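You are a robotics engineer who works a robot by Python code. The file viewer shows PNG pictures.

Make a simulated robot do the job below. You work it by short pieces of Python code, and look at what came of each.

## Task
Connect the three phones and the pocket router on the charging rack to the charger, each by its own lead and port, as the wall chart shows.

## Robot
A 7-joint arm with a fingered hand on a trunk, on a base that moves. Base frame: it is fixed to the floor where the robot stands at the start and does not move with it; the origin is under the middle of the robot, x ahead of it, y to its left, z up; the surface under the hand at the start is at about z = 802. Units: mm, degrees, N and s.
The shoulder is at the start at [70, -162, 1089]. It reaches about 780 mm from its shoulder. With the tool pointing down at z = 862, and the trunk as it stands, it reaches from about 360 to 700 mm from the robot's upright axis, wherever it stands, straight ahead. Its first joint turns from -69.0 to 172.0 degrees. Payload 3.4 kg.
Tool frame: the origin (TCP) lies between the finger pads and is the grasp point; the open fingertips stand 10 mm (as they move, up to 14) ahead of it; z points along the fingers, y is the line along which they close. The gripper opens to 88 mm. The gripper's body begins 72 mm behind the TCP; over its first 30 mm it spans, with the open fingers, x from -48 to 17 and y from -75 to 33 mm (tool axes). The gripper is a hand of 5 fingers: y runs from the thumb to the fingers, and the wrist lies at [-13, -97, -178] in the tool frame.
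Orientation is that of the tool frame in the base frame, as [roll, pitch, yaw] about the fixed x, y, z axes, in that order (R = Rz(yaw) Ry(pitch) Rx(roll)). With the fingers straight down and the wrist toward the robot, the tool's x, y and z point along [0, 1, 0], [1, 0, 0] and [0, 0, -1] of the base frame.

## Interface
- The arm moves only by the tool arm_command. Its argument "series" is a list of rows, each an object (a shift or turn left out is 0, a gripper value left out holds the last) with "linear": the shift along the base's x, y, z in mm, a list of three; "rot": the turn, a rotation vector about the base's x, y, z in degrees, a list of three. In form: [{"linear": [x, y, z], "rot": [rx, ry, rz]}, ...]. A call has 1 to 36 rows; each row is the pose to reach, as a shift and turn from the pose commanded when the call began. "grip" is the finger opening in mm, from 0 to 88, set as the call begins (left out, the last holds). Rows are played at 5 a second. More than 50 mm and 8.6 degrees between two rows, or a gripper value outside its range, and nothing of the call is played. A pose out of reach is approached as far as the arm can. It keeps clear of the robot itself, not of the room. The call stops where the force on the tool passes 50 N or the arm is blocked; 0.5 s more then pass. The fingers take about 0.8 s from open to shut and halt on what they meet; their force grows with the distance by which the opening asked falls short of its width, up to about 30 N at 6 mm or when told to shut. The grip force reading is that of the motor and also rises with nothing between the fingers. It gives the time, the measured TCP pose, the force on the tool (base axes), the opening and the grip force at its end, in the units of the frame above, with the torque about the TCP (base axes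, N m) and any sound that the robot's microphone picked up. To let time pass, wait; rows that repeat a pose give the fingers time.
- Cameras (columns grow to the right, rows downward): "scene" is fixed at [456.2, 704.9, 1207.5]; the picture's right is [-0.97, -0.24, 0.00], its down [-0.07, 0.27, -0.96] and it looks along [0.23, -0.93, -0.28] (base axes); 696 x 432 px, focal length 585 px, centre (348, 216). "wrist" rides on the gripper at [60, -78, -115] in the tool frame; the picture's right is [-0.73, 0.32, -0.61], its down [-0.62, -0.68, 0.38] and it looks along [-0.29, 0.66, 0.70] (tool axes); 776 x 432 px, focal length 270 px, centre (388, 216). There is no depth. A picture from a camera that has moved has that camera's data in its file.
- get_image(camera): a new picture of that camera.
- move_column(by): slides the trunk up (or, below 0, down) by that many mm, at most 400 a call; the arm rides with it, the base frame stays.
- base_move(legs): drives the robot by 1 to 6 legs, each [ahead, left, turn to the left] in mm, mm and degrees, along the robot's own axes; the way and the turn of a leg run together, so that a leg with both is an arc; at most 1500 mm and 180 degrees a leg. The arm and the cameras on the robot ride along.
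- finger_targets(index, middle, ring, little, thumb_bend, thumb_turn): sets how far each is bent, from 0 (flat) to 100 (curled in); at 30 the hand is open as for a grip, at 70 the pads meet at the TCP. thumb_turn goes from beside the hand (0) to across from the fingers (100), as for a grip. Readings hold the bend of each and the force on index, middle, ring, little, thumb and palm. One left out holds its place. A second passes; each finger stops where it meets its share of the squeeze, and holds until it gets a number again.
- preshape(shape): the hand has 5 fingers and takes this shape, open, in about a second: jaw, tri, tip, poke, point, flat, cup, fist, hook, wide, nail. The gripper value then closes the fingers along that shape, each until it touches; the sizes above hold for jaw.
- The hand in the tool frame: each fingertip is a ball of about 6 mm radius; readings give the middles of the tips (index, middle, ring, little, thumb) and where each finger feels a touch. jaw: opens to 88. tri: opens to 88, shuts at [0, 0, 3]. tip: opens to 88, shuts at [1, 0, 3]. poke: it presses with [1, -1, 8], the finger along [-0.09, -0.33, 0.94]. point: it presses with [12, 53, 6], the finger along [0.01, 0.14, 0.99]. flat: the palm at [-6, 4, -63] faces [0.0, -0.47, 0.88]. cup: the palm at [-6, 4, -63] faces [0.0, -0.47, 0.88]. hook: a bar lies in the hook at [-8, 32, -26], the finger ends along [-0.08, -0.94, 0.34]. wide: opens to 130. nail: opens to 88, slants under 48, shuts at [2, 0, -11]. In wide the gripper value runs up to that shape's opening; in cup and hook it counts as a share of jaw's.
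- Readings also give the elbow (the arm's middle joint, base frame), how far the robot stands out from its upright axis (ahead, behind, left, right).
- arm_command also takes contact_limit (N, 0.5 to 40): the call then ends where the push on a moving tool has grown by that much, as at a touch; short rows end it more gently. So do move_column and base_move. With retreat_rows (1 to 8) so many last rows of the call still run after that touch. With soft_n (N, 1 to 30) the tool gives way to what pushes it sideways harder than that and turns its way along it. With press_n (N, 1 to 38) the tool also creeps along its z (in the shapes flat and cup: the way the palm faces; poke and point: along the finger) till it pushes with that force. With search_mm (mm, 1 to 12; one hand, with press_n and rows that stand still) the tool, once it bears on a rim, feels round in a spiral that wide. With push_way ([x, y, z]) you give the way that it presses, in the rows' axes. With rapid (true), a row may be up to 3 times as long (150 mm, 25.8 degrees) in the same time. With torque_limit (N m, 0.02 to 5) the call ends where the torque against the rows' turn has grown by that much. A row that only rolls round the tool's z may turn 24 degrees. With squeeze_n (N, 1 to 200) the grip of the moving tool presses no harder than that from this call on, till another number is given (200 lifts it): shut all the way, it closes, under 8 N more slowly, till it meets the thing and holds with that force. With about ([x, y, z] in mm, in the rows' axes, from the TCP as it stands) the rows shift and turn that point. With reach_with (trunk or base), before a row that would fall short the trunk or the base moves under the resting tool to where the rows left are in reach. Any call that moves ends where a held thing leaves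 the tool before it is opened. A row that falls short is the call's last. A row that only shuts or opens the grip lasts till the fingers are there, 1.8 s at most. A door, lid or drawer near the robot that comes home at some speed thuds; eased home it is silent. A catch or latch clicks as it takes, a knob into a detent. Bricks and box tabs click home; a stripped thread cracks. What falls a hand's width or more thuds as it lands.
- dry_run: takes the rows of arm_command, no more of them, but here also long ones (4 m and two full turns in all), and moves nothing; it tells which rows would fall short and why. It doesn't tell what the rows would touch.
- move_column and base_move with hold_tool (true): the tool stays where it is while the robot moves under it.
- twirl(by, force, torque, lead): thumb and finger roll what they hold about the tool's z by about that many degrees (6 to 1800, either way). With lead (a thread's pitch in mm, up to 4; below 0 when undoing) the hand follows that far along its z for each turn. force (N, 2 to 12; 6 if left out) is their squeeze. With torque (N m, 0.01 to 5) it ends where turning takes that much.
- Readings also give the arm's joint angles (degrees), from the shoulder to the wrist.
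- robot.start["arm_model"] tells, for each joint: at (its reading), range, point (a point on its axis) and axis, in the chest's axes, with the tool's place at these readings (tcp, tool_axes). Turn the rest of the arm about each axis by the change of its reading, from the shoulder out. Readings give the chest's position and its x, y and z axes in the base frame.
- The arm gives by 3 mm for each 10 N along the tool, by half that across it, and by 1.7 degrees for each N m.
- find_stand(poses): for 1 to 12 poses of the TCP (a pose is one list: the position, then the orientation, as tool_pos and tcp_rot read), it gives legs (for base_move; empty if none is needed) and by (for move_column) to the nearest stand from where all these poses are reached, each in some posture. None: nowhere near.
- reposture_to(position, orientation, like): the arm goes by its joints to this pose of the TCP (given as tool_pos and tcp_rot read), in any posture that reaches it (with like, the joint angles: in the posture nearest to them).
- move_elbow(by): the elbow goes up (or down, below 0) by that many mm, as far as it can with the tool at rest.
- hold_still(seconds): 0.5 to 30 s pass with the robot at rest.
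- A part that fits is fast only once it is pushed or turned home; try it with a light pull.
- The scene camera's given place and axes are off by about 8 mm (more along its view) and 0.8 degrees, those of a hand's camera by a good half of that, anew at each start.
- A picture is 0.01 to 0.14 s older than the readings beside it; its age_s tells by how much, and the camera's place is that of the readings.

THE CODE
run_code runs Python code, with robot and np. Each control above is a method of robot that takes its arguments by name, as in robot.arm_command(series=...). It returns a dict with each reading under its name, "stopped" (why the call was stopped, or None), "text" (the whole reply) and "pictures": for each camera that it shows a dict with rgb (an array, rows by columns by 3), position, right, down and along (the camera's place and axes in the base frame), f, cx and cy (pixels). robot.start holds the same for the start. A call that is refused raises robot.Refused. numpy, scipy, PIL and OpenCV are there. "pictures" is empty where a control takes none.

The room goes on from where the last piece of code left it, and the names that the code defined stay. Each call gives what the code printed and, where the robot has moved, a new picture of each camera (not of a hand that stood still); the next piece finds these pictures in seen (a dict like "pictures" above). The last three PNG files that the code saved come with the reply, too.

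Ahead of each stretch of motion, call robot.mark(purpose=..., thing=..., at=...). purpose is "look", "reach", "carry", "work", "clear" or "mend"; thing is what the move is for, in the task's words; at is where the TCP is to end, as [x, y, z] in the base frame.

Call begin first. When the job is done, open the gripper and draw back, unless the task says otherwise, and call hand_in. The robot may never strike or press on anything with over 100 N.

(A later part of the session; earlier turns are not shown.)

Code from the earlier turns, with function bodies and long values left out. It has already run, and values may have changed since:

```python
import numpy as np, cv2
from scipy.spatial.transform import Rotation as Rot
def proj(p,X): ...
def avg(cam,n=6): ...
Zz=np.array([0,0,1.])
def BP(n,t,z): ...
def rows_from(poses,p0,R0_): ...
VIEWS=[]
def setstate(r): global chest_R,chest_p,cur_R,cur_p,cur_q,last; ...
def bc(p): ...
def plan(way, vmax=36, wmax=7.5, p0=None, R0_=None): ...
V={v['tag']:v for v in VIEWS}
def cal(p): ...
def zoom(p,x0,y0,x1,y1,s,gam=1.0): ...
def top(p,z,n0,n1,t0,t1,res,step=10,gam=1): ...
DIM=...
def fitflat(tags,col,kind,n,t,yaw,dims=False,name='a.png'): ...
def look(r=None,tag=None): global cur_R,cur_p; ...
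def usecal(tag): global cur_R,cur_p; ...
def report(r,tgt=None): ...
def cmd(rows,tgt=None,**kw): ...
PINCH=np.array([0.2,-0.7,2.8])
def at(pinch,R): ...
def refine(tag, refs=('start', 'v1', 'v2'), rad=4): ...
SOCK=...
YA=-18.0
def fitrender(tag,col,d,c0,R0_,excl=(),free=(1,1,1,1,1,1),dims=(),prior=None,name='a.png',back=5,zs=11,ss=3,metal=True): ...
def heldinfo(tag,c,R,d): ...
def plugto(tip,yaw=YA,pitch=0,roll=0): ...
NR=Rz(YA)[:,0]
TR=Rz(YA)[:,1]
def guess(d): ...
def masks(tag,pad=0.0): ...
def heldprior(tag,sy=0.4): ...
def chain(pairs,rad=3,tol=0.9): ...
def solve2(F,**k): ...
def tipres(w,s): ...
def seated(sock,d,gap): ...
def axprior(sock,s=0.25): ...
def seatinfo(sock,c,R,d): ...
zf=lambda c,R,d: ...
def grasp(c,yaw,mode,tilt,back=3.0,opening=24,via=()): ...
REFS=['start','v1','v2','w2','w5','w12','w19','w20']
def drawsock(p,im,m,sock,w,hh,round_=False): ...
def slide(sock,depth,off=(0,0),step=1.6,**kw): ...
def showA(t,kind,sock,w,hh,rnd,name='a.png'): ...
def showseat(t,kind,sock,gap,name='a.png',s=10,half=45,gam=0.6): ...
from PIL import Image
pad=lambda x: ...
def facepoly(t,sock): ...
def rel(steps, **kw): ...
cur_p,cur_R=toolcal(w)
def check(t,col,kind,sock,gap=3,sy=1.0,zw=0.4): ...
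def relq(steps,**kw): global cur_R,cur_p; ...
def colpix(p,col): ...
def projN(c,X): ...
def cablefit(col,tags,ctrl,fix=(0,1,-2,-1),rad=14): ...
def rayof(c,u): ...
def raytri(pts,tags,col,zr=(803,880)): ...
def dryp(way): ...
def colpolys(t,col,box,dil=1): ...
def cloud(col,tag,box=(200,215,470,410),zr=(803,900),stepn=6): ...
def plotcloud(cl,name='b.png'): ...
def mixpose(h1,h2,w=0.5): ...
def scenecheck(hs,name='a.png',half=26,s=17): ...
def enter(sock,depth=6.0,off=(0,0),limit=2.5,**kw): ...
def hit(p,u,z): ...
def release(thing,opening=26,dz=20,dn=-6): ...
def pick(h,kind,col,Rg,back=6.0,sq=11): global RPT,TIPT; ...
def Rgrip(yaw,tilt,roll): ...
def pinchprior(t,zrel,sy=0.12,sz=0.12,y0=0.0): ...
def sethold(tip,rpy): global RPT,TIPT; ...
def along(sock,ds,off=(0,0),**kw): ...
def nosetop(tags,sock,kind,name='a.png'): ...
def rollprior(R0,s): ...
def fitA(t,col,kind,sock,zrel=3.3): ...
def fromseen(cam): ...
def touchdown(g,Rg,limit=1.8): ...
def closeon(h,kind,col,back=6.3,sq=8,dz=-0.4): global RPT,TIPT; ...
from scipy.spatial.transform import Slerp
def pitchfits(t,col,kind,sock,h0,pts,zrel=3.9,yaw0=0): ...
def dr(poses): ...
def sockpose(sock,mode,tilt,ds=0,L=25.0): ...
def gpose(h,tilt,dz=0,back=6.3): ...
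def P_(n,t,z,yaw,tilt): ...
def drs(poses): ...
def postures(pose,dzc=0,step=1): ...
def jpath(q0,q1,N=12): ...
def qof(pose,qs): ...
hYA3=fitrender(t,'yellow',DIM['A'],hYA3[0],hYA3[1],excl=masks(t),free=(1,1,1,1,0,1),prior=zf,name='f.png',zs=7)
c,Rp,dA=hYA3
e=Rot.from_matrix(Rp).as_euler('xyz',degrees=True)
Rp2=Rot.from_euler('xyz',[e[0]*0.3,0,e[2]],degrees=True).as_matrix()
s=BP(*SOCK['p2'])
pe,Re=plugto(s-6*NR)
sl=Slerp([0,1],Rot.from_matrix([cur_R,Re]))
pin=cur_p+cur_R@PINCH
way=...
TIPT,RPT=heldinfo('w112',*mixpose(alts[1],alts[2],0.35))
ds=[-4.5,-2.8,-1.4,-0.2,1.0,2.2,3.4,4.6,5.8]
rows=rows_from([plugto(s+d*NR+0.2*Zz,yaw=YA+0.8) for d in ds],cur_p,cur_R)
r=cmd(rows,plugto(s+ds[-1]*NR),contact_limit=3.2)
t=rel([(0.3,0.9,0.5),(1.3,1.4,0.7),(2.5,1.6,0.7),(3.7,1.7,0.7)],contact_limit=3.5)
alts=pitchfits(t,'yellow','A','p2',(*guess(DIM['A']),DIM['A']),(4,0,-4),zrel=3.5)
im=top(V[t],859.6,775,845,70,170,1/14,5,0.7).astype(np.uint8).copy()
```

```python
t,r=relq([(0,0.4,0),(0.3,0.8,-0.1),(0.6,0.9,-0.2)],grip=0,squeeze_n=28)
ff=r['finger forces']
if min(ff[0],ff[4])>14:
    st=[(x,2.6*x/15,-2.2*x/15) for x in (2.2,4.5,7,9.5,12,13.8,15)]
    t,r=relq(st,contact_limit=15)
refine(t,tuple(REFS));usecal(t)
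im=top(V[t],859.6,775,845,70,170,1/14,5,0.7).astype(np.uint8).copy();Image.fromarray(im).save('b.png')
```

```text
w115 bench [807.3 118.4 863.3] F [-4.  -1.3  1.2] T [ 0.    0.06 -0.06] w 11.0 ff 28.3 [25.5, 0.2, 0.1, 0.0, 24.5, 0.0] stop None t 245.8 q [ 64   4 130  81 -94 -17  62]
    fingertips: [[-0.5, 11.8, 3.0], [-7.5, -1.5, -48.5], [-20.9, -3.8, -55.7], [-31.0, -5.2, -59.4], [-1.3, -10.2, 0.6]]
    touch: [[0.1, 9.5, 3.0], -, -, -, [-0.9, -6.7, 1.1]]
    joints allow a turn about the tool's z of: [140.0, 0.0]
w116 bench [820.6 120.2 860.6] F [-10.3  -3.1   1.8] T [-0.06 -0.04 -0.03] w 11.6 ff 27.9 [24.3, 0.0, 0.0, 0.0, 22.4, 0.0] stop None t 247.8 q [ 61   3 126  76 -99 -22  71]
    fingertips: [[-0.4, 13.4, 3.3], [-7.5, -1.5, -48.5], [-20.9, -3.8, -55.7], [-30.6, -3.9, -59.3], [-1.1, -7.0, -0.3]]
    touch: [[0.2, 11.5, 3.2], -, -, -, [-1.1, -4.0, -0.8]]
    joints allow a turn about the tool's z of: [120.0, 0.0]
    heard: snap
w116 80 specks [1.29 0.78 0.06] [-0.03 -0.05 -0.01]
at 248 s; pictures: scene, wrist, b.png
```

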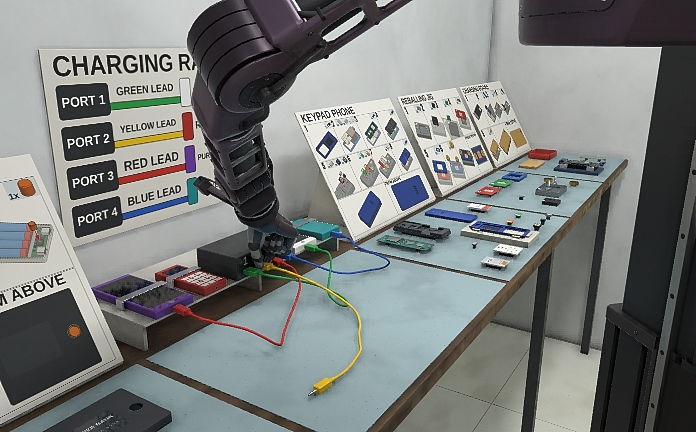

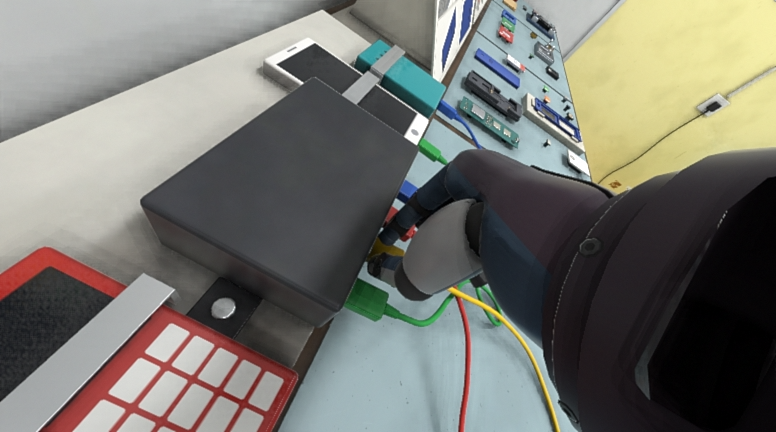

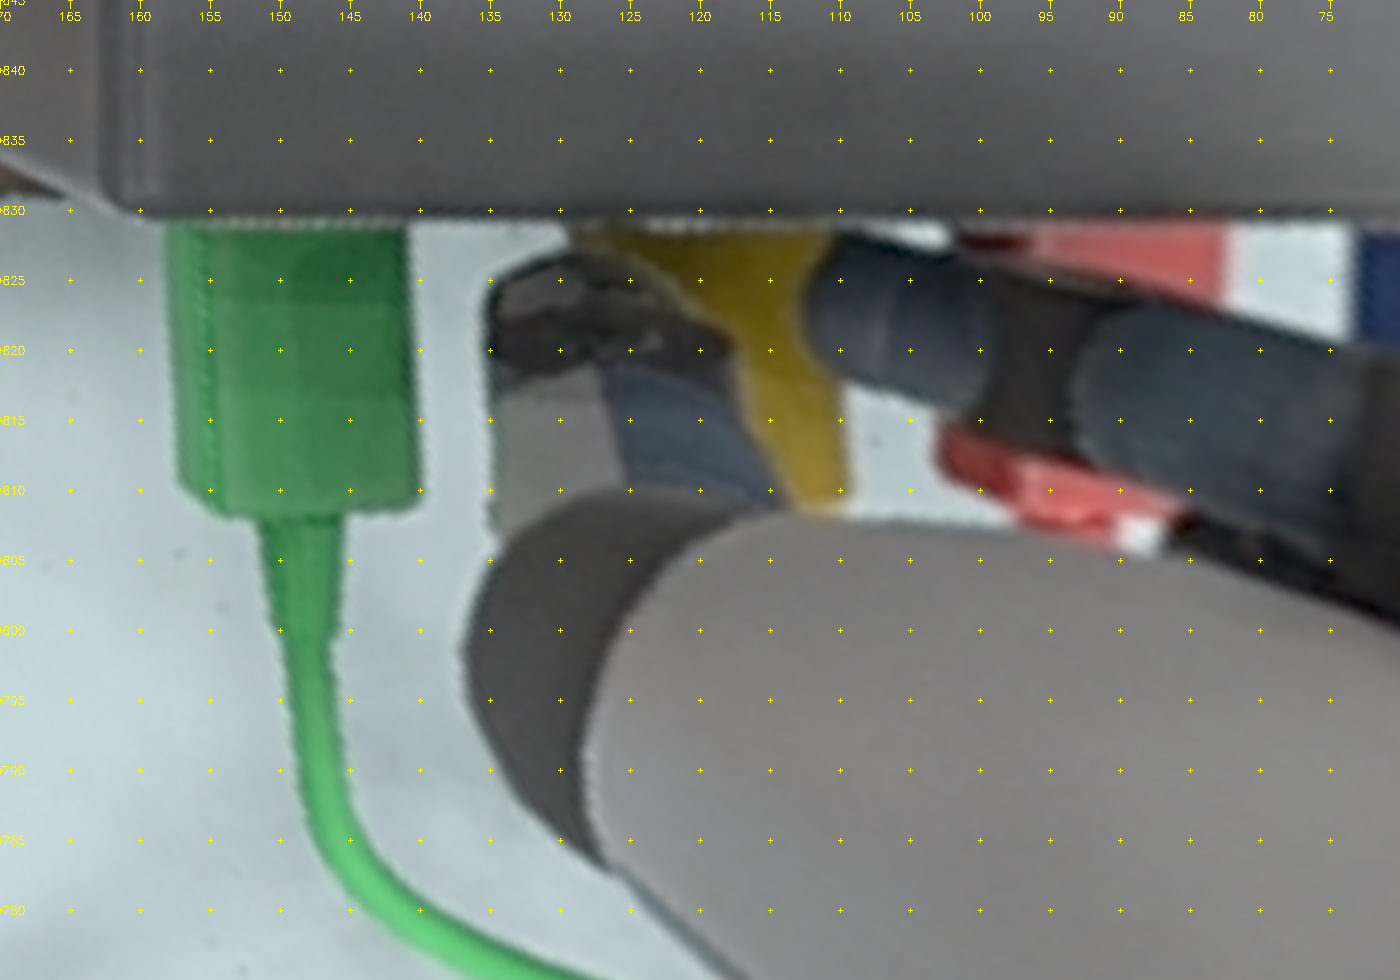

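```python
t,r=relq([(-3,-0.6,0.2),(-5.6,-1.2,0.4),(-7.2,-1.5,0.5)])
fn=bc(np.array(r['ft_force']))[0]
if fn<1.2:
    d=min(3.0,(2.4-fn)*0.55)
    t,r=relq([(-d/2,-0.1,0),(-d,-0.2,0)])
refine(t,tuple(REFS));usecal(t)
im=top(V[t],859.6,775,845,70,170,1/14,5,0.7).astype(np.uint8).copy();Image.fromarray(im).save('b.png')
V['sc']=avg('scene',10);V['sc']['tag']='sc'
hYP=fitflat(['sc'],'yellow','P',585,291,71,dims=True)
```

```text
w117 bench [818.2 121.  859.5] F [-2.1  0.6  1.7] T [-0.03 -0.01  0.08] w 11.9 ff 27.9 [22.6, 0.0, 0.0, 0.0, 23.2, 0.1] stop None t 248.9 q [ 62   3 127  78 -97 -19  67]
    fingertips: [[-0.3, 11.2, 2.6], [-7.5, -1.5, -48.5], [-20.9, -3.8, -55.7], [-30.6, -3.9, -59.3], [3.1, -7.7, 1.5]]
    touch: [[1.0, 10.2, 3.1], -, -, -, [3.4, -6.0, 0.9]]
    joints allow a turn about the tool's z of: [130.0, 0.0]
w118 bench [817.6 121.5 860.8] F [ 2.3 -0.5 -0.7] T [-0.01 -0.    0.05] w 11.5 ff 27.7 [22.8, 0.1, 0.1, 0.0, 22.3, 0.0] stop None t 249.6 q [ 62   3 127  78 -96 -19  66]
    fingertips: [[1.9, 11.4, 2.4], [-7.5, -1.5, -48.5], [-20.9, -3.8, -55.7], [-30.6, -3.9, -59.3], [3.1, -7.7, 1.5]]
    touch: [[1.3, 9.4, 2.7], -, -, -, [3.5, -5.8, 1.4]]
    joints allow a turn about the tool's z of: [130.0, 0.0]
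w118 83 specks [ 0.35  0.47 -0.46] [-0.01 -0.08  0.11]
yellow P [583.32 291.65  63.69  24.73  10.06  10.12]
at 250 s; pictures: scene, wrist, b.png, a.png
```

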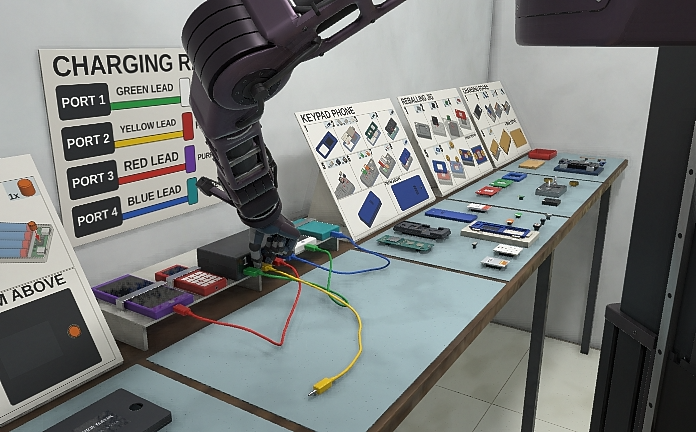

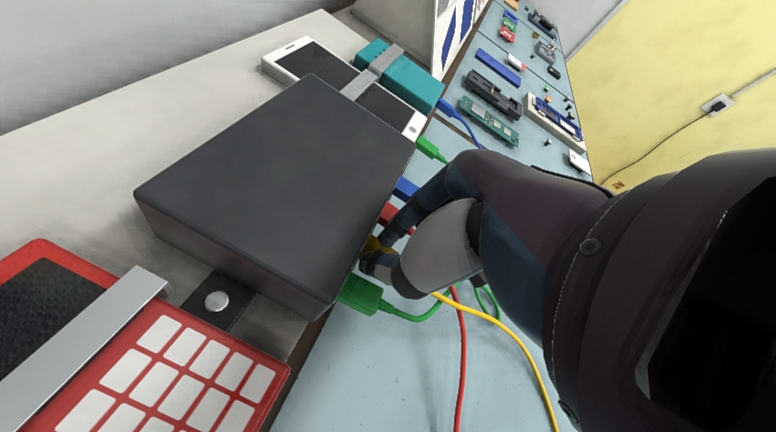

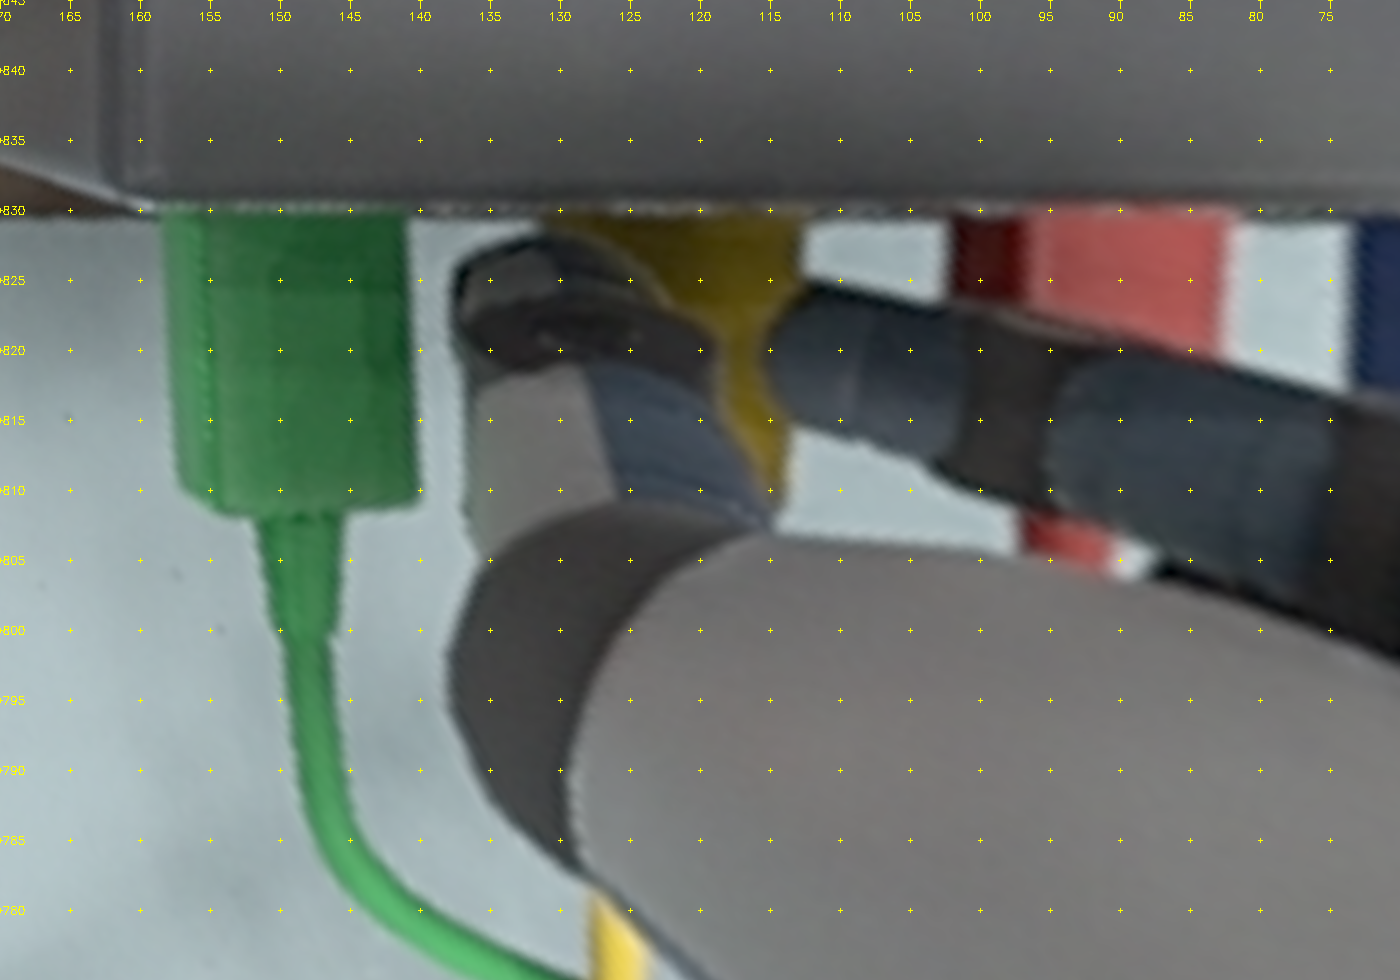

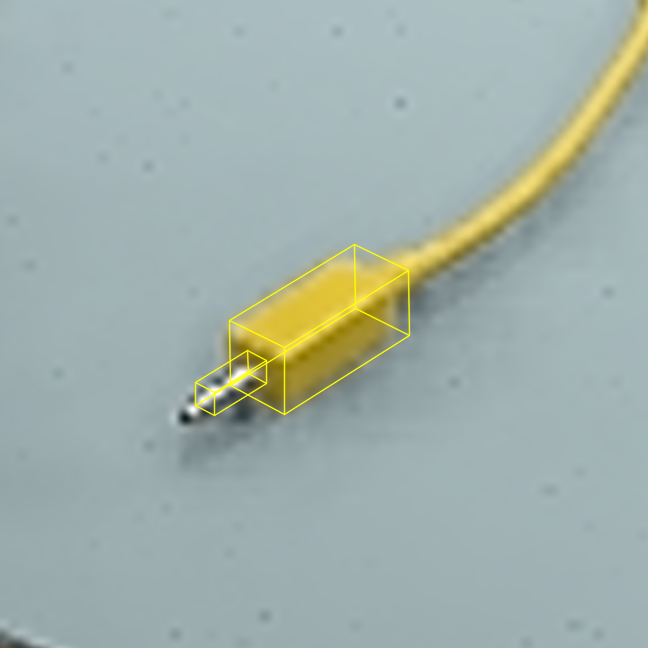

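```python
usecal('w118')
pin=cur_p+cur_R@PINCH
up=at(pin+28*Zz-8*NR-2.5*TR,cur_R)
robot.mark(purpose='clear',thing='yellow lead, USB plug in port 2',at=[float(x) for x in up[0]])
a=at(pin+0.8*NR-1.5*TR,cur_R);b=at(pin+0.8*NR-2.6*TR,cur_R)
r=cmd(rows_from([a,b],cur_p,cur_R)+plan([at(pin-0.5*NR-2.6*TR+9*Zz,cur_R),up],vmax=11),up,grip=17.5)
t=VIEWS[-1]['tag'];refine(t,tuple(REFS));usecal(t)
im=top(V[t],859.6,775,845,45,170,1/14,5,0.7).astype(np.uint8).copy();Image.fromarray(im).save('b.png')
for tb in(7,15):
    Rg=gpose(hYP,tb)[1];sl=Slerp([0,1],Rot.from_matrix([cur_R,Rg]))
    for via in ([at(BP(770,135,905),sl(0.15).as_matrix()),at(BP(660,235,890),sl(0.75).as_matrix())],[at(BP(770,120,905),sl(0.5).as_matrix()),at(BP(660,200,890),sl(1.0).as_matrix())],[at(BP(740,130,905),sl(0.0).as_matrix()),at(BP(610,250,890),sl(0.3).as_matrix())]):
        way=via+[gpose(hYP,tb,45),gpose(hYP,tb,22),gpose(hYP,tb,-2)]
        print(tb,robot.dry_run(series=plan(way,vmax=32,wmax=7))['text'].split('fingertips')[0][:400])
```

```text
w119 err [-1.5 -1.4 -0.6] [ 0.   0.  -0.1] bench [808.8 118.1 887.7] F [-0.5 -0.5  0.2] T [ 0.02  0.02 -0.01] w 19.5 ff 0.1 [0.0, 0.1, 0.0, 0.0, 0.0, 0.0] stop None t 251.3 q [ 69   4 132  87 -88 -15  51]
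    fingertips: [[1.2, 15.2, 3.7], [-6.6, -2.8, -39.8], [-20.6, -6.7, -46.8], [-30.6, -7.9, -52.4], [-0.1, -15.2, 1.7]]
    joints allow a turn about the tool's z of: [0.0, 0.0]
w119 91 specks [0.55 1.13 0.36] [ 0.03 -0.03 -0.01]
7 would fall short: row 10, 11, 12, 13, 14, 15 (row 10: the arm would meet the robot's body; short by 8.0 mm and 2.0 degrees; another posture of the arm reaches the last pose; with reach_with the robot looks for a place from which the rows are in reach)

7 every row is in reach

7 would fall short: row 6, 8, 9, 10, 11, 12, 13, 14, 15, 16, 17, 18, 19, 20 (row 6: the arm would meet the robot's body; short by 4.0 mm and 0.0 degrees; another posture of the arm reaches the last pose; with reach_with the robot looks for a place from which the rows are in reach)

15 would fall short: row 5, 11, 12, 13, 14, 15 (row 5: the arm would meet the robot's body; short by 10.0 mm and 4.0 degrees; another posture of the arm reaches the last pose; with reach_with the robot looks for a place from which the rows are in reach)

15 would fall short: row 13, 14, 15, 16, 17, 18, 19, 20 (row 13: the arm would meet the robot's body; short by 11.0 mm and 2.0 degrees; another posture of the arm reaches the last pose; with reach_with the robot looks for a place from which the rows are in reach)

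15 would fall short: row 6, 8, 9, 10, 11, 12, 13, 14, 15, 16, 17, 18, 19, 20 (row 6: the arm would meet the robot's body; short by 5.0 mm and 1.0 degrees; another posture of the arm reaches the last pose; with reach_with the robot looks for a place from which the rows are in reach)
at 251 s; pictures: scene, wrist, b.png
```

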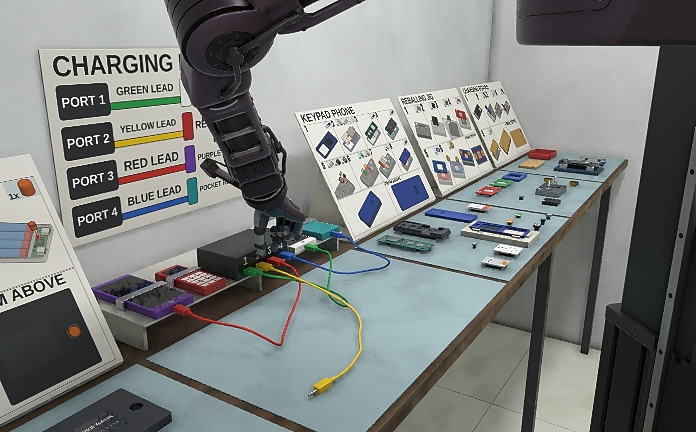

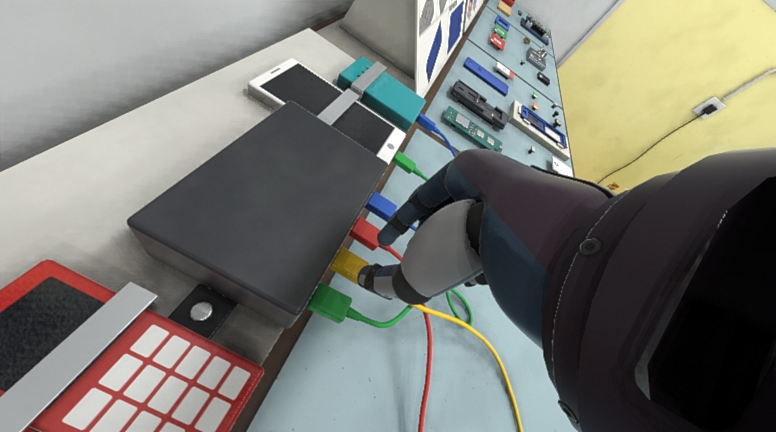

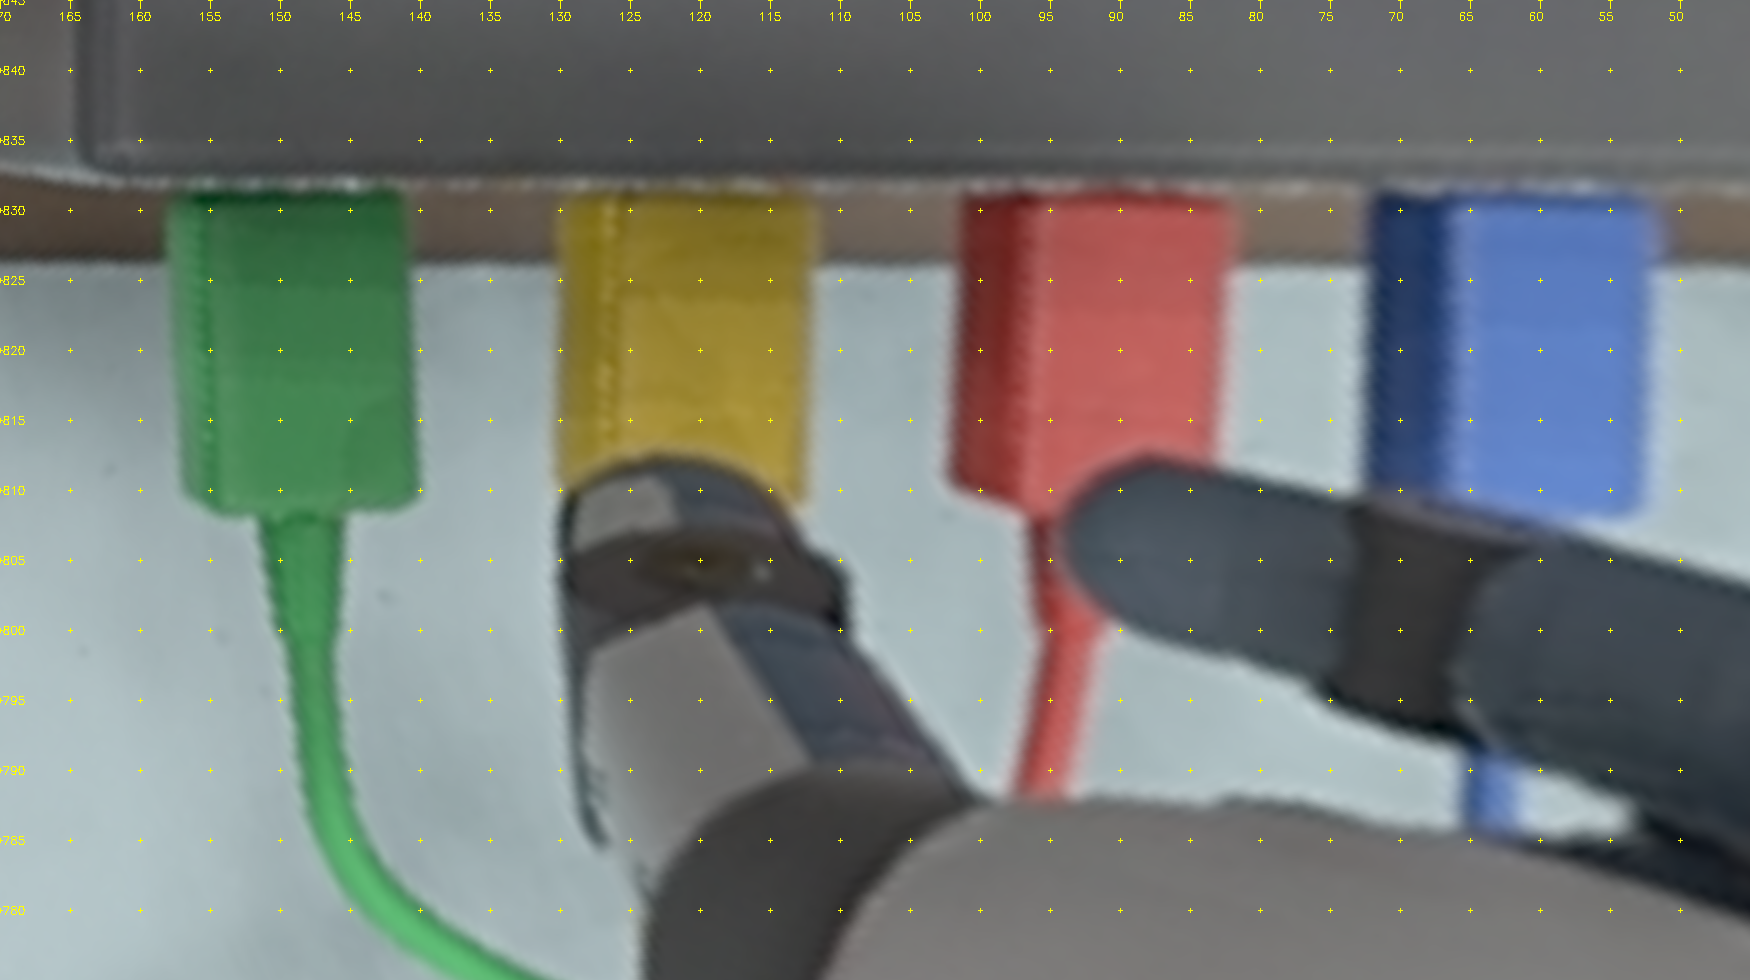

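```python
def full(tb,via,vmax=32,wmax=7):
    way=via+[gpose(hYP,tb,45),gpose(hYP,tb,22)]
    rows=plan(way,vmax=vmax,wmax=wmax)
    rest=[gpose(hYP,tb,-2),gpose(hYP,tb,25),P_(620,280,875,45,tb),P_(700,245,895,15,tb),P_(770,218,875,-15,tb),sockpose('redph','A',tb,-15),sockpose('redph','A',tb,22)]
    return rows,len(rows),robot.dry_run(series=rows+rows_from(rest,cur_p,cur_R))['text'].split('fingertips')[0][:260].strip()
for tb in(7,10):
    Rg=gpose(hYP,tb)[1];sl=Slerp([0,1],Rot.from_matrix([cur_R,Rg]))
    for (a,fa,b,fb) in (((770,120,905),.5,(660,200,890),1),((775,115,905),.6,(670,180,890),1),((770,110,900),.4,(670,170,885),.9),((780,120,905),.7,(680,190,890),1),((765,125,905),.4,(660,210,890),.95),((760,100,900),.5,(650,170,880),1)):
        via=[at(BP(*a),sl(fa).as_matrix()),at(BP(*b),sl(fb).as_matrix())]
        print(tb,a,fa,b,fb,full(tb,via)[1:])
```

```text
7 (770, 120, 905) 0.5 (660, 200, 890) 1 (19, "would fall short: row 14, 16, 17, 18, 19, 20, 21, 22, 23 (row 14: the arm would meet the robot's body; short by 31.0 mm and 0.0 degrees; another posture of the arm reaches the last pose; with reach_with the robot looks for a place from which the rows are in re")
7 (775, 115, 905) 0.6 (670, 180, 890) 1 (20, "would fall short: row 24, 25, 26, 27 (row 24: the arm would meet the robot's body; short by 59.0 mm and 20.0 degrees; another posture of the arm reaches the last pose; with reach_with the robot looks for a place from which the rows are in reach)")
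7 (770, 110, 900) 0.4 (670, 170, 885) 0.9 (18, "would fall short: row 11, 15, 16, 17, 18, 19, 20, 21, 22 (row 11: the arm would meet the robot's body; short by 16.0 mm and 4.0 degrees; another posture of the arm reaches the last pose; with reach_with the robot looks for a place from which the rows are in re")
7 (780, 120, 905) 0.7 (680, 190, 890) 1 (20, "would fall short: row 24, 25, 26, 27 (row 24: the arm would meet the robot's body; short by 59.0 mm and 20.0 degrees; another posture of the arm reaches the last pose; with reach_with the robot looks for a place from which the rows are in reach)")
7 (765, 125, 905) 0.4 (660, 210, 890) 0.95 (18, "would fall short: row 10, 15, 16, 17, 18, 19, 20, 21, 22 (row 10: the arm would meet the robot's body; short by 15.0 mm and 5.0 degrees; another posture of the arm reaches the last pose; with reach_with the robot looks for a place from which the rows are in re")
7 (760, 100, 900) 0.5 (650, 170, 880) 1 (19, "would fall short: row 16, 17, 18, 19, 20, 21, 22, 23 (row 16: the arm would meet the robot's body; short by 32.0 mm and 0.0 degrees; another posture of the arm reaches the last pose; with reach_with the robot looks for a place from which the rows are in reach)")
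10 (770, 120, 905) 0.5 (660, 200, 890) 1 (19, "would fall short: row 16, 17, 18, 19, 20, 21, 22, 23 (row 16: the arm would meet the robot's body; short by 28.0 mm and 0.0 degrees; another posture of the arm reaches the last pose; with reach_with the robot looks for a place from which the rows are in reach)")
10 (775, 115, 905) 0.6 (670, 180, 890) 1 (20, "would fall short: row 25 (row 25: the arm would meet the robot's body; short by 70.0 mm and 27.0 degrees; another posture of the arm reaches the last pose; with reach_with the robot looks for a place from which the rows are in reach)")
10 (770, 110, 900) 0.4 (670, 170, 885) 0.9 (18, "would fall short: row 23, 24 (row 23: the arm would meet the robot's body; short by 72.0 mm and 27.0 degrees; another posture of the arm reaches the last pose; with reach_with the robot looks for a place from which the rows are in reach)")
10 (780, 120, 905) 0.7 (680, 190, 890) 1 (20, "would fall short: row 17, 18, 19, 20, 21, 22, 23, 24, 25 (row 17: the arm would meet the robot's body; short by 25.0 mm and 0.0 degrees; another posture of the arm reaches the last pose; with reach_with the robot looks for a place from which the rows are in re")
10 (765, 125, 905) 0.4 (660, 210, 890) 0.95 (18, "would fall short: row 23, 24 (row 23: the arm would meet the robot's body; short by 72.0 mm and 27.0 degrees; another posture of the arm reaches the last pose; with reach_with the robot looks for a place from which the rows are in reach)")
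10 (760, 100, 900) 0.5 (650, 170, 880) 1 (19, "would fall short: row 24 (row 24: the arm would meet the robot's body; short by 69.0 mm and 26.0 degrees; another posture of the arm reaches the last pose; with reach_with the robot looks for a place from which the rows are in reach)")
at 251 s; pictures: scene, wrist
```

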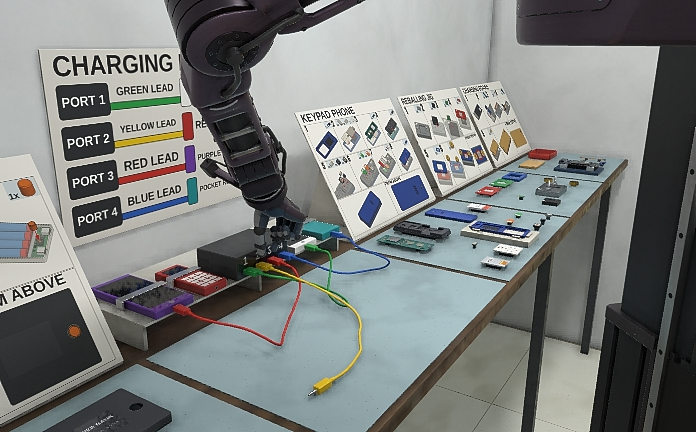

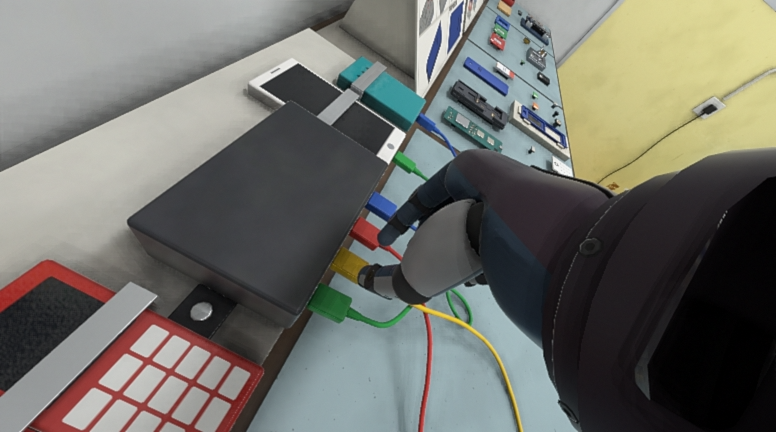

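```python
print(bc(np.array(last['elbow'])))
for mm,q,el in [x for x in postures((cur_p,cur_R)) if x[1][5]<0][::2]:print('    ',round(mm),q.round().astype(int),el.round().astype(int))
robot.mark(purpose='reach',thing='yellow lead, barrel plug',at=[float(x) for x in gpose(hYP,10)[0]])
r=robot.move_elbow(by=-160);setstate(r);look(r);report(r)
t=VIEWS[-1]['tag'];refine(t,tuple(REFS));usecal(t)
print(bc(np.array(r['elbow'])))
for tb in(7,10):
    Rg=gpose(hYP,tb)[1];sl=Slerp([0,1],Rot.from_matrix([cur_R,Rg]))
    for (a,fa,b,fb) in (((770,135,905),.15,(660,235,890),.75),((765,130,905),.3,(660,220,890),.85),((770,120,905),.5,(660,200,890),1),((770,110,900),.4,(670,170,885),.9)):
        via=[at(BP(*a),sl(fa).as_matrix()),at(BP(*b),sl(fb).as_matrix())]
        print(tb,a,fa,b,fb,full(tb,via)[1:])
```

```text
[ 642.64  374.52 1232.5 ]
     4 [ 15   0  55  86 -45 -77  86] [ 497  257 1064]
     10 [ 20  -3  63  86 -51 -71  81] [ 503  285 1072]
     10 [ 26  -5  71  86 -56 -66  76] [ 513  311 1084]
     8 [ 32  -7  80  86 -61 -59  72] [ 526  334 1099]
     8 [ 38  -7  88  86 -65 -53  68] [ 541  353 1117]
     8 [ 45  -7  97  86 -70 -46  64] [ 558  368 1136]
     9 [ 51  -6 105  86 -74 -39  61] [ 576  378 1158]
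     11 [ 57  -4 114  86 -78 -32  58] [ 596  383 1180]
     14 [ 63  -1 122  86 -83 -25  55] [ 616  382 1203]
     18 [ 68   3 129  86 -88 -17  53] [ 635  377 1225]
     10 [ 72   7 137  86 -96 -10  54] [ 654  366 1246]
     3 [  76   12  144   86 -125   -3   77] [ 671  351 1266]
w120 bench [807.1 118.6 887.7] F [-0.2  0.4 -0.4] T [-0.03  0.    0.01] w 19.9 ff 0.1 [0.0, 0.0, 0.0, 0.0, 0.0, 0.1] stop None t 253.2 q [ 23  -4  67  87 -53 -69  78]
    fingertips: [[1.2, 15.2, 3.7], [-6.8, -3.8, -38.4], [-20.6, -6.7, -46.8], [-30.6, -7.9, -52.4], [-0.1, -15.2, 1.7]]
w120 92 specks [0.74 0.4  0.58] [ 0.01 -0.    0.09]
[ 504.55  299.79 1075.6 ]
7 (770, 135, 905) 0.15 (660, 235, 890) 0.75 (15, "would fall short: row 11, 12, 13, 14, 15, 16, 17, 18, 19 (row 11: the arm would meet the robot's body; short by 18.0 mm and 4.0 degrees; another posture of the arm reaches the last pose; with reach_with the robot looks for a place from which the rows are in re")
7 (765, 130, 905) 0.3 (660, 220, 890) 0.85 (16, "would fall short: row 20, 21, 22, 23 (row 20: the arm would meet the robot's body; short by 58.0 mm and 20.0 degrees; another posture of the arm reaches the last pose; with reach_with the robot looks for a place from which the rows are in reach)")
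7 (770, 120, 905) 0.5 (660, 200, 890) 1 (19, "would fall short: row 23, 24, 25, 26 (row 23: the arm would meet the robot's body; short by 60.0 mm and 20.0 degrees; another posture of the arm reaches the last pose; with reach_with the robot looks for a place from which the rows are in reach)")
7 (770, 110, 900) 0.4 (670, 170, 885) 0.9 (18, "would fall short: row 22, 23, 24, 25 (row 22: the arm would meet the robot's body; short by 59.0 mm and 20.0 degrees; another posture of the arm reaches the last pose; with reach_with the robot looks for a place from which the rows are in reach)")
10 (770, 135, 905) 0.15 (660, 235, 890) 0.75 (15, "would fall short: row 9, 10, 11, 12, 13, 14, 15, 16, 17, 18, 19, 20 (row 9: the arm would meet the robot's body; short by 25.0 mm and 7.0 degrees; another posture of the arm reaches the last pose; with reach_with the robot looks for a place from which the rows")
10 (765, 130, 905) 0.3 (660, 220, 890) 0.85 (16, "would fall short: row 21 (row 21: the arm would meet the robot's body; short by 69.0 mm and 27.0 degrees; another posture of the arm reaches the last pose; with reach_with the robot looks for a place from which the rows are in reach)")
10 (770, 120, 905) 0.5 (660, 200, 890) 1 (19, "would fall short: row 24 (row 24: the arm would meet the robot's body; short by 65.0 mm and 26.0 degrees; another posture of the arm reaches the last pose; with reach_with the robot looks for a place from which the rows are in reach)")
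10 (770, 110, 900) 0.4 (670, 170, 885) 0.9 (18, "would fall short: row 23 (row 23: the arm would meet the robot's body; short by 67.0 mm and 26.0 degrees; another posture of the arm reaches the last pose; with reach_with the robot looks for a place from which the rows are in reach)")
at 253 s; pictures: scene, wrist
```

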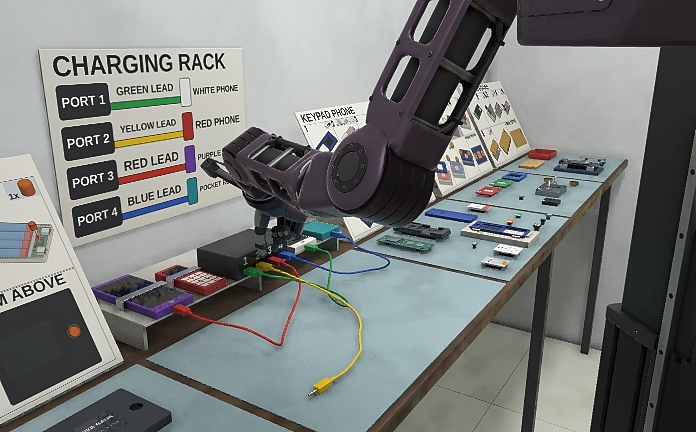

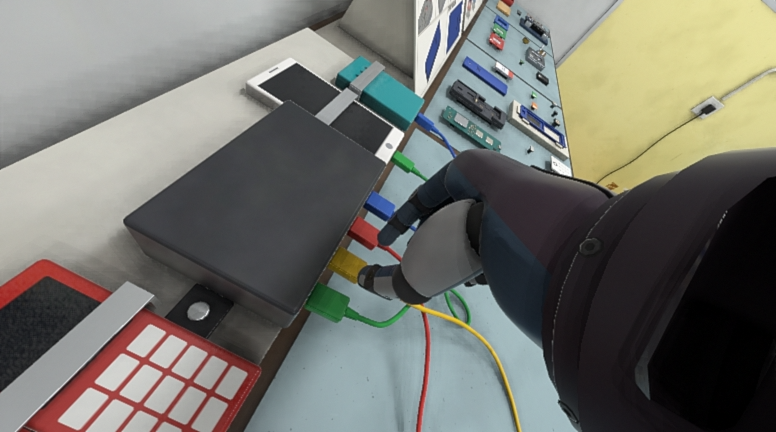

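```python
def full2(tb,via,car):
    way=via+[gpose(hYP,tb,45),gpose(hYP,tb,-2)]
    rows=plan(way,vmax=40,wmax=8.5)
    g0=gpose(hYP,tb,0)
    w2=[gpose(hYP,tb,25)]+[P_(*c,tb) for c in car]+[sockpose('redph','A',tb,-18),sockpose('redph','A',tb,-5)]
    r2=plan(w2,vmax=40,wmax=8.5,p0=g0[0],R0_=g0[1])
    poses=[(g0[0]+np.array(x['linear']),Rot.from_rotvec(np.radians(x['rot'])).as_matrix()@g0[1]) for x in r2]+[sockpose('redph','A',tb,24)]
    allr=rows+rows_from(poses,cur_p,cur_R)
    if len(allr)>36: allr=rows[::2]+rows_from(poses,cur_p,cur_R);n1=len(rows[::2])
    else:n1=len(rows)
    return n1,len(allr),robot.dry_run(series=allr)['text'].split('fingertips')[0][:170].strip()
for tb in(7,10,15):
    Rg=gpose(hYP,tb)[1];sl=Slerp([0,1],Rot.from_matrix([cur_R,Rg]))
    via=[at(BP(768,125,905),sl(.4).as_matrix()),at(BP(660,210,890),sl(.92).as_matrix())]
    for car in ([(630,270,875,55),(720,225,895,28),(775,215,872,-8)],[(630,260,875,55),(720,190,895,25),(775,200,875,-10)],[(640,250,875,50),(730,160,895,10),(775,190,875,-15)],[(640,280,875,60),(740,240,890,40),(780,218,870,0)]):
        print(tb,car,full2(tb,via,car))
```

```text
7 [(630, 270, 875, 55), (720, 225, 895, 28), (775, 215, 872, -8)] (15, 29, 'every row is in reach')
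7 [(630, 260, 875, 55), (720, 190, 895, 25), (775, 200, 875, -10)] (15, 29, 'every row is in reach')
7 [(640, 250, 875, 50), (730, 160, 895, 10), (775, 190, 875, -15)] (15, 30, 'every row is in reach')
7 [(640, 280, 875, 60), (740, 240, 890, 40), (780, 218, 870, 0)] (15, 31, 'every row is in reach')
10 [(630, 270, 875, 55), (720, 225, 895, 28), (775, 215, 872, -8)] (15, 29, 'every row is in reach')
10 [(630, 260, 875, 55), (720, 190, 895, 25), (775, 200, 875, -10)] (15, 29, 'every row is in reach')
10 [(640, 250, 875, 50), (730, 160, 895, 10), (775, 190, 875, -15)] (15, 30, 'every row is in reach')
10 [(640, 280, 875, 60), (740, 240, 890, 40), (780, 218, 870, 0)] (15, 31, 'every row is in reach')
15 [(630, 270, 875, 55), (720, 225, 895, 28), (775, 215, 872, -8)] (15, 29, 'every row is in reach')
15 [(630, 260, 875, 55), (720, 190, 895, 25), (775, 200, 875, -10)] (15, 29, 'every row is in reach')
15 [(640, 250, 875, 50), (730, 160, 895, 10), (775, 190, 875, -15)] (15, 30, 'every row is in reach')
15 [(640, 280, 875, 60), (740, 240, 890, 40), (780, 218, 870, 0)] (15, 31, 'every row is in reach')
at 253 s; pictures: scene, wrist
```

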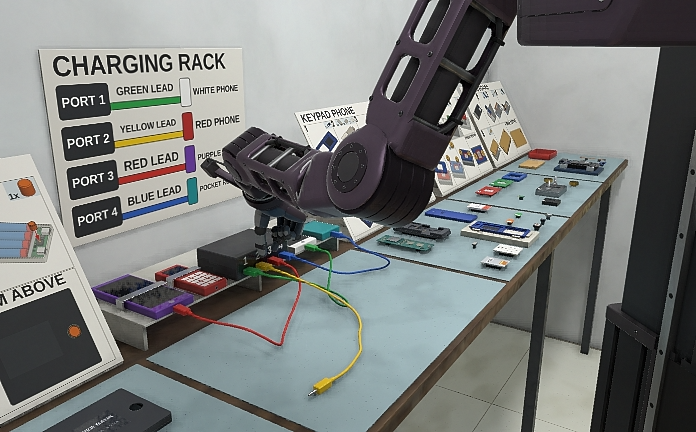

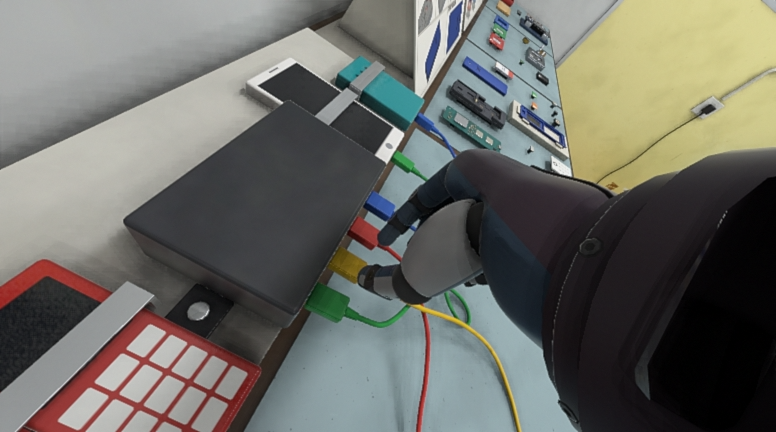

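```python
tb=7
Rg=gpose(hYP,tb)[1];sl=Slerp([0,1],Rot.from_matrix([cur_R,Rg]))
via=[at(BP(768,125,905),sl(.4).as_matrix()),at(BP(660,210,890),sl(.92).as_matrix())]
way=via+[gpose(hYP,tb,45),gpose(hYP,tb,20)]
rows=plan(way,vmax=32,wmax=7)
d=robot.dry_run(series=rows);print(len(rows),d['text'][:200])
if d['text'].startswith('every row'):
    robot.mark(purpose='reach',thing='yellow lead, barrel plug',at=[float(x) for x in gpose(hYP,tb)[0]])
    r=cmd(rows,way[-1],grip=24)
    t=VIEWS[-1]['tag'];refine(t,tuple(REFS));usecal(t)
    h=fitrender(t,'yellow',DIM['P'],hYP[0],hYP[1],excl=masks(t),free=(1,1,1,0,0,1),dims=('L','W','H'),prior=zf,name='f.png',zs=7);print(bc(h[0]),Rot.from_matrix(h[1]).as_euler('xyz',degrees=True))
    u=proj(cal(V[t]),h[0]).round();im,m=zoom(V[t],u[0]-42,u[1]-32,u[0]+28,u[1]+22,16,0.9);Image.fromarray(im).save('c.png')
```

```text
17 every row is in reach
fingertips at the last pose, as now bent (base frame): [[656.0, 86.0, 830.0], [633.0, 83.0, 871.0], [623.0, 71.0, 877.0], [618.0, 63.0, 880.0], [628.0, 99.0, 830.0]]
w121 err [-1.9 -1.7  1.6] [0.3 0.1 0. ] bench [581.1 283.1 834.9] F [-1.3 -0.6 -0.7] T [-0.04  0.02  0.01] w 25.2 ff 0.1 [0.0, 0.1, 0.1, 0.1, 0.0, 0.0] stop None t 257.4 q [-36  13 -10 114 -33 -60  85]
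    fingertips: [[0.1, 17.9, 3.3], [-6.8, -3.8, -38.4], [-20.6, -6.7, -46.8], [-30.6, -7.9, -52.4], [0.5, -18.8, 1.9]]
    joints allow a turn about the tool's z of: [20.0, -320.0]
w121 133 specks [0.98 0.77 0.37] [-0.    0.03 -0.05]
w121 fit [ 1.96  0.16 -0.2   2.43 24.15 10.81  9.71] sd [0.07 0.08 0.11 0.17 0.13 0.08 0.12] cost 871 1414
[583.46 293.61 807.6 ] [ 0.    0.   66.12]
at 257 s; pictures: scene, wrist, f.png, c.png
```

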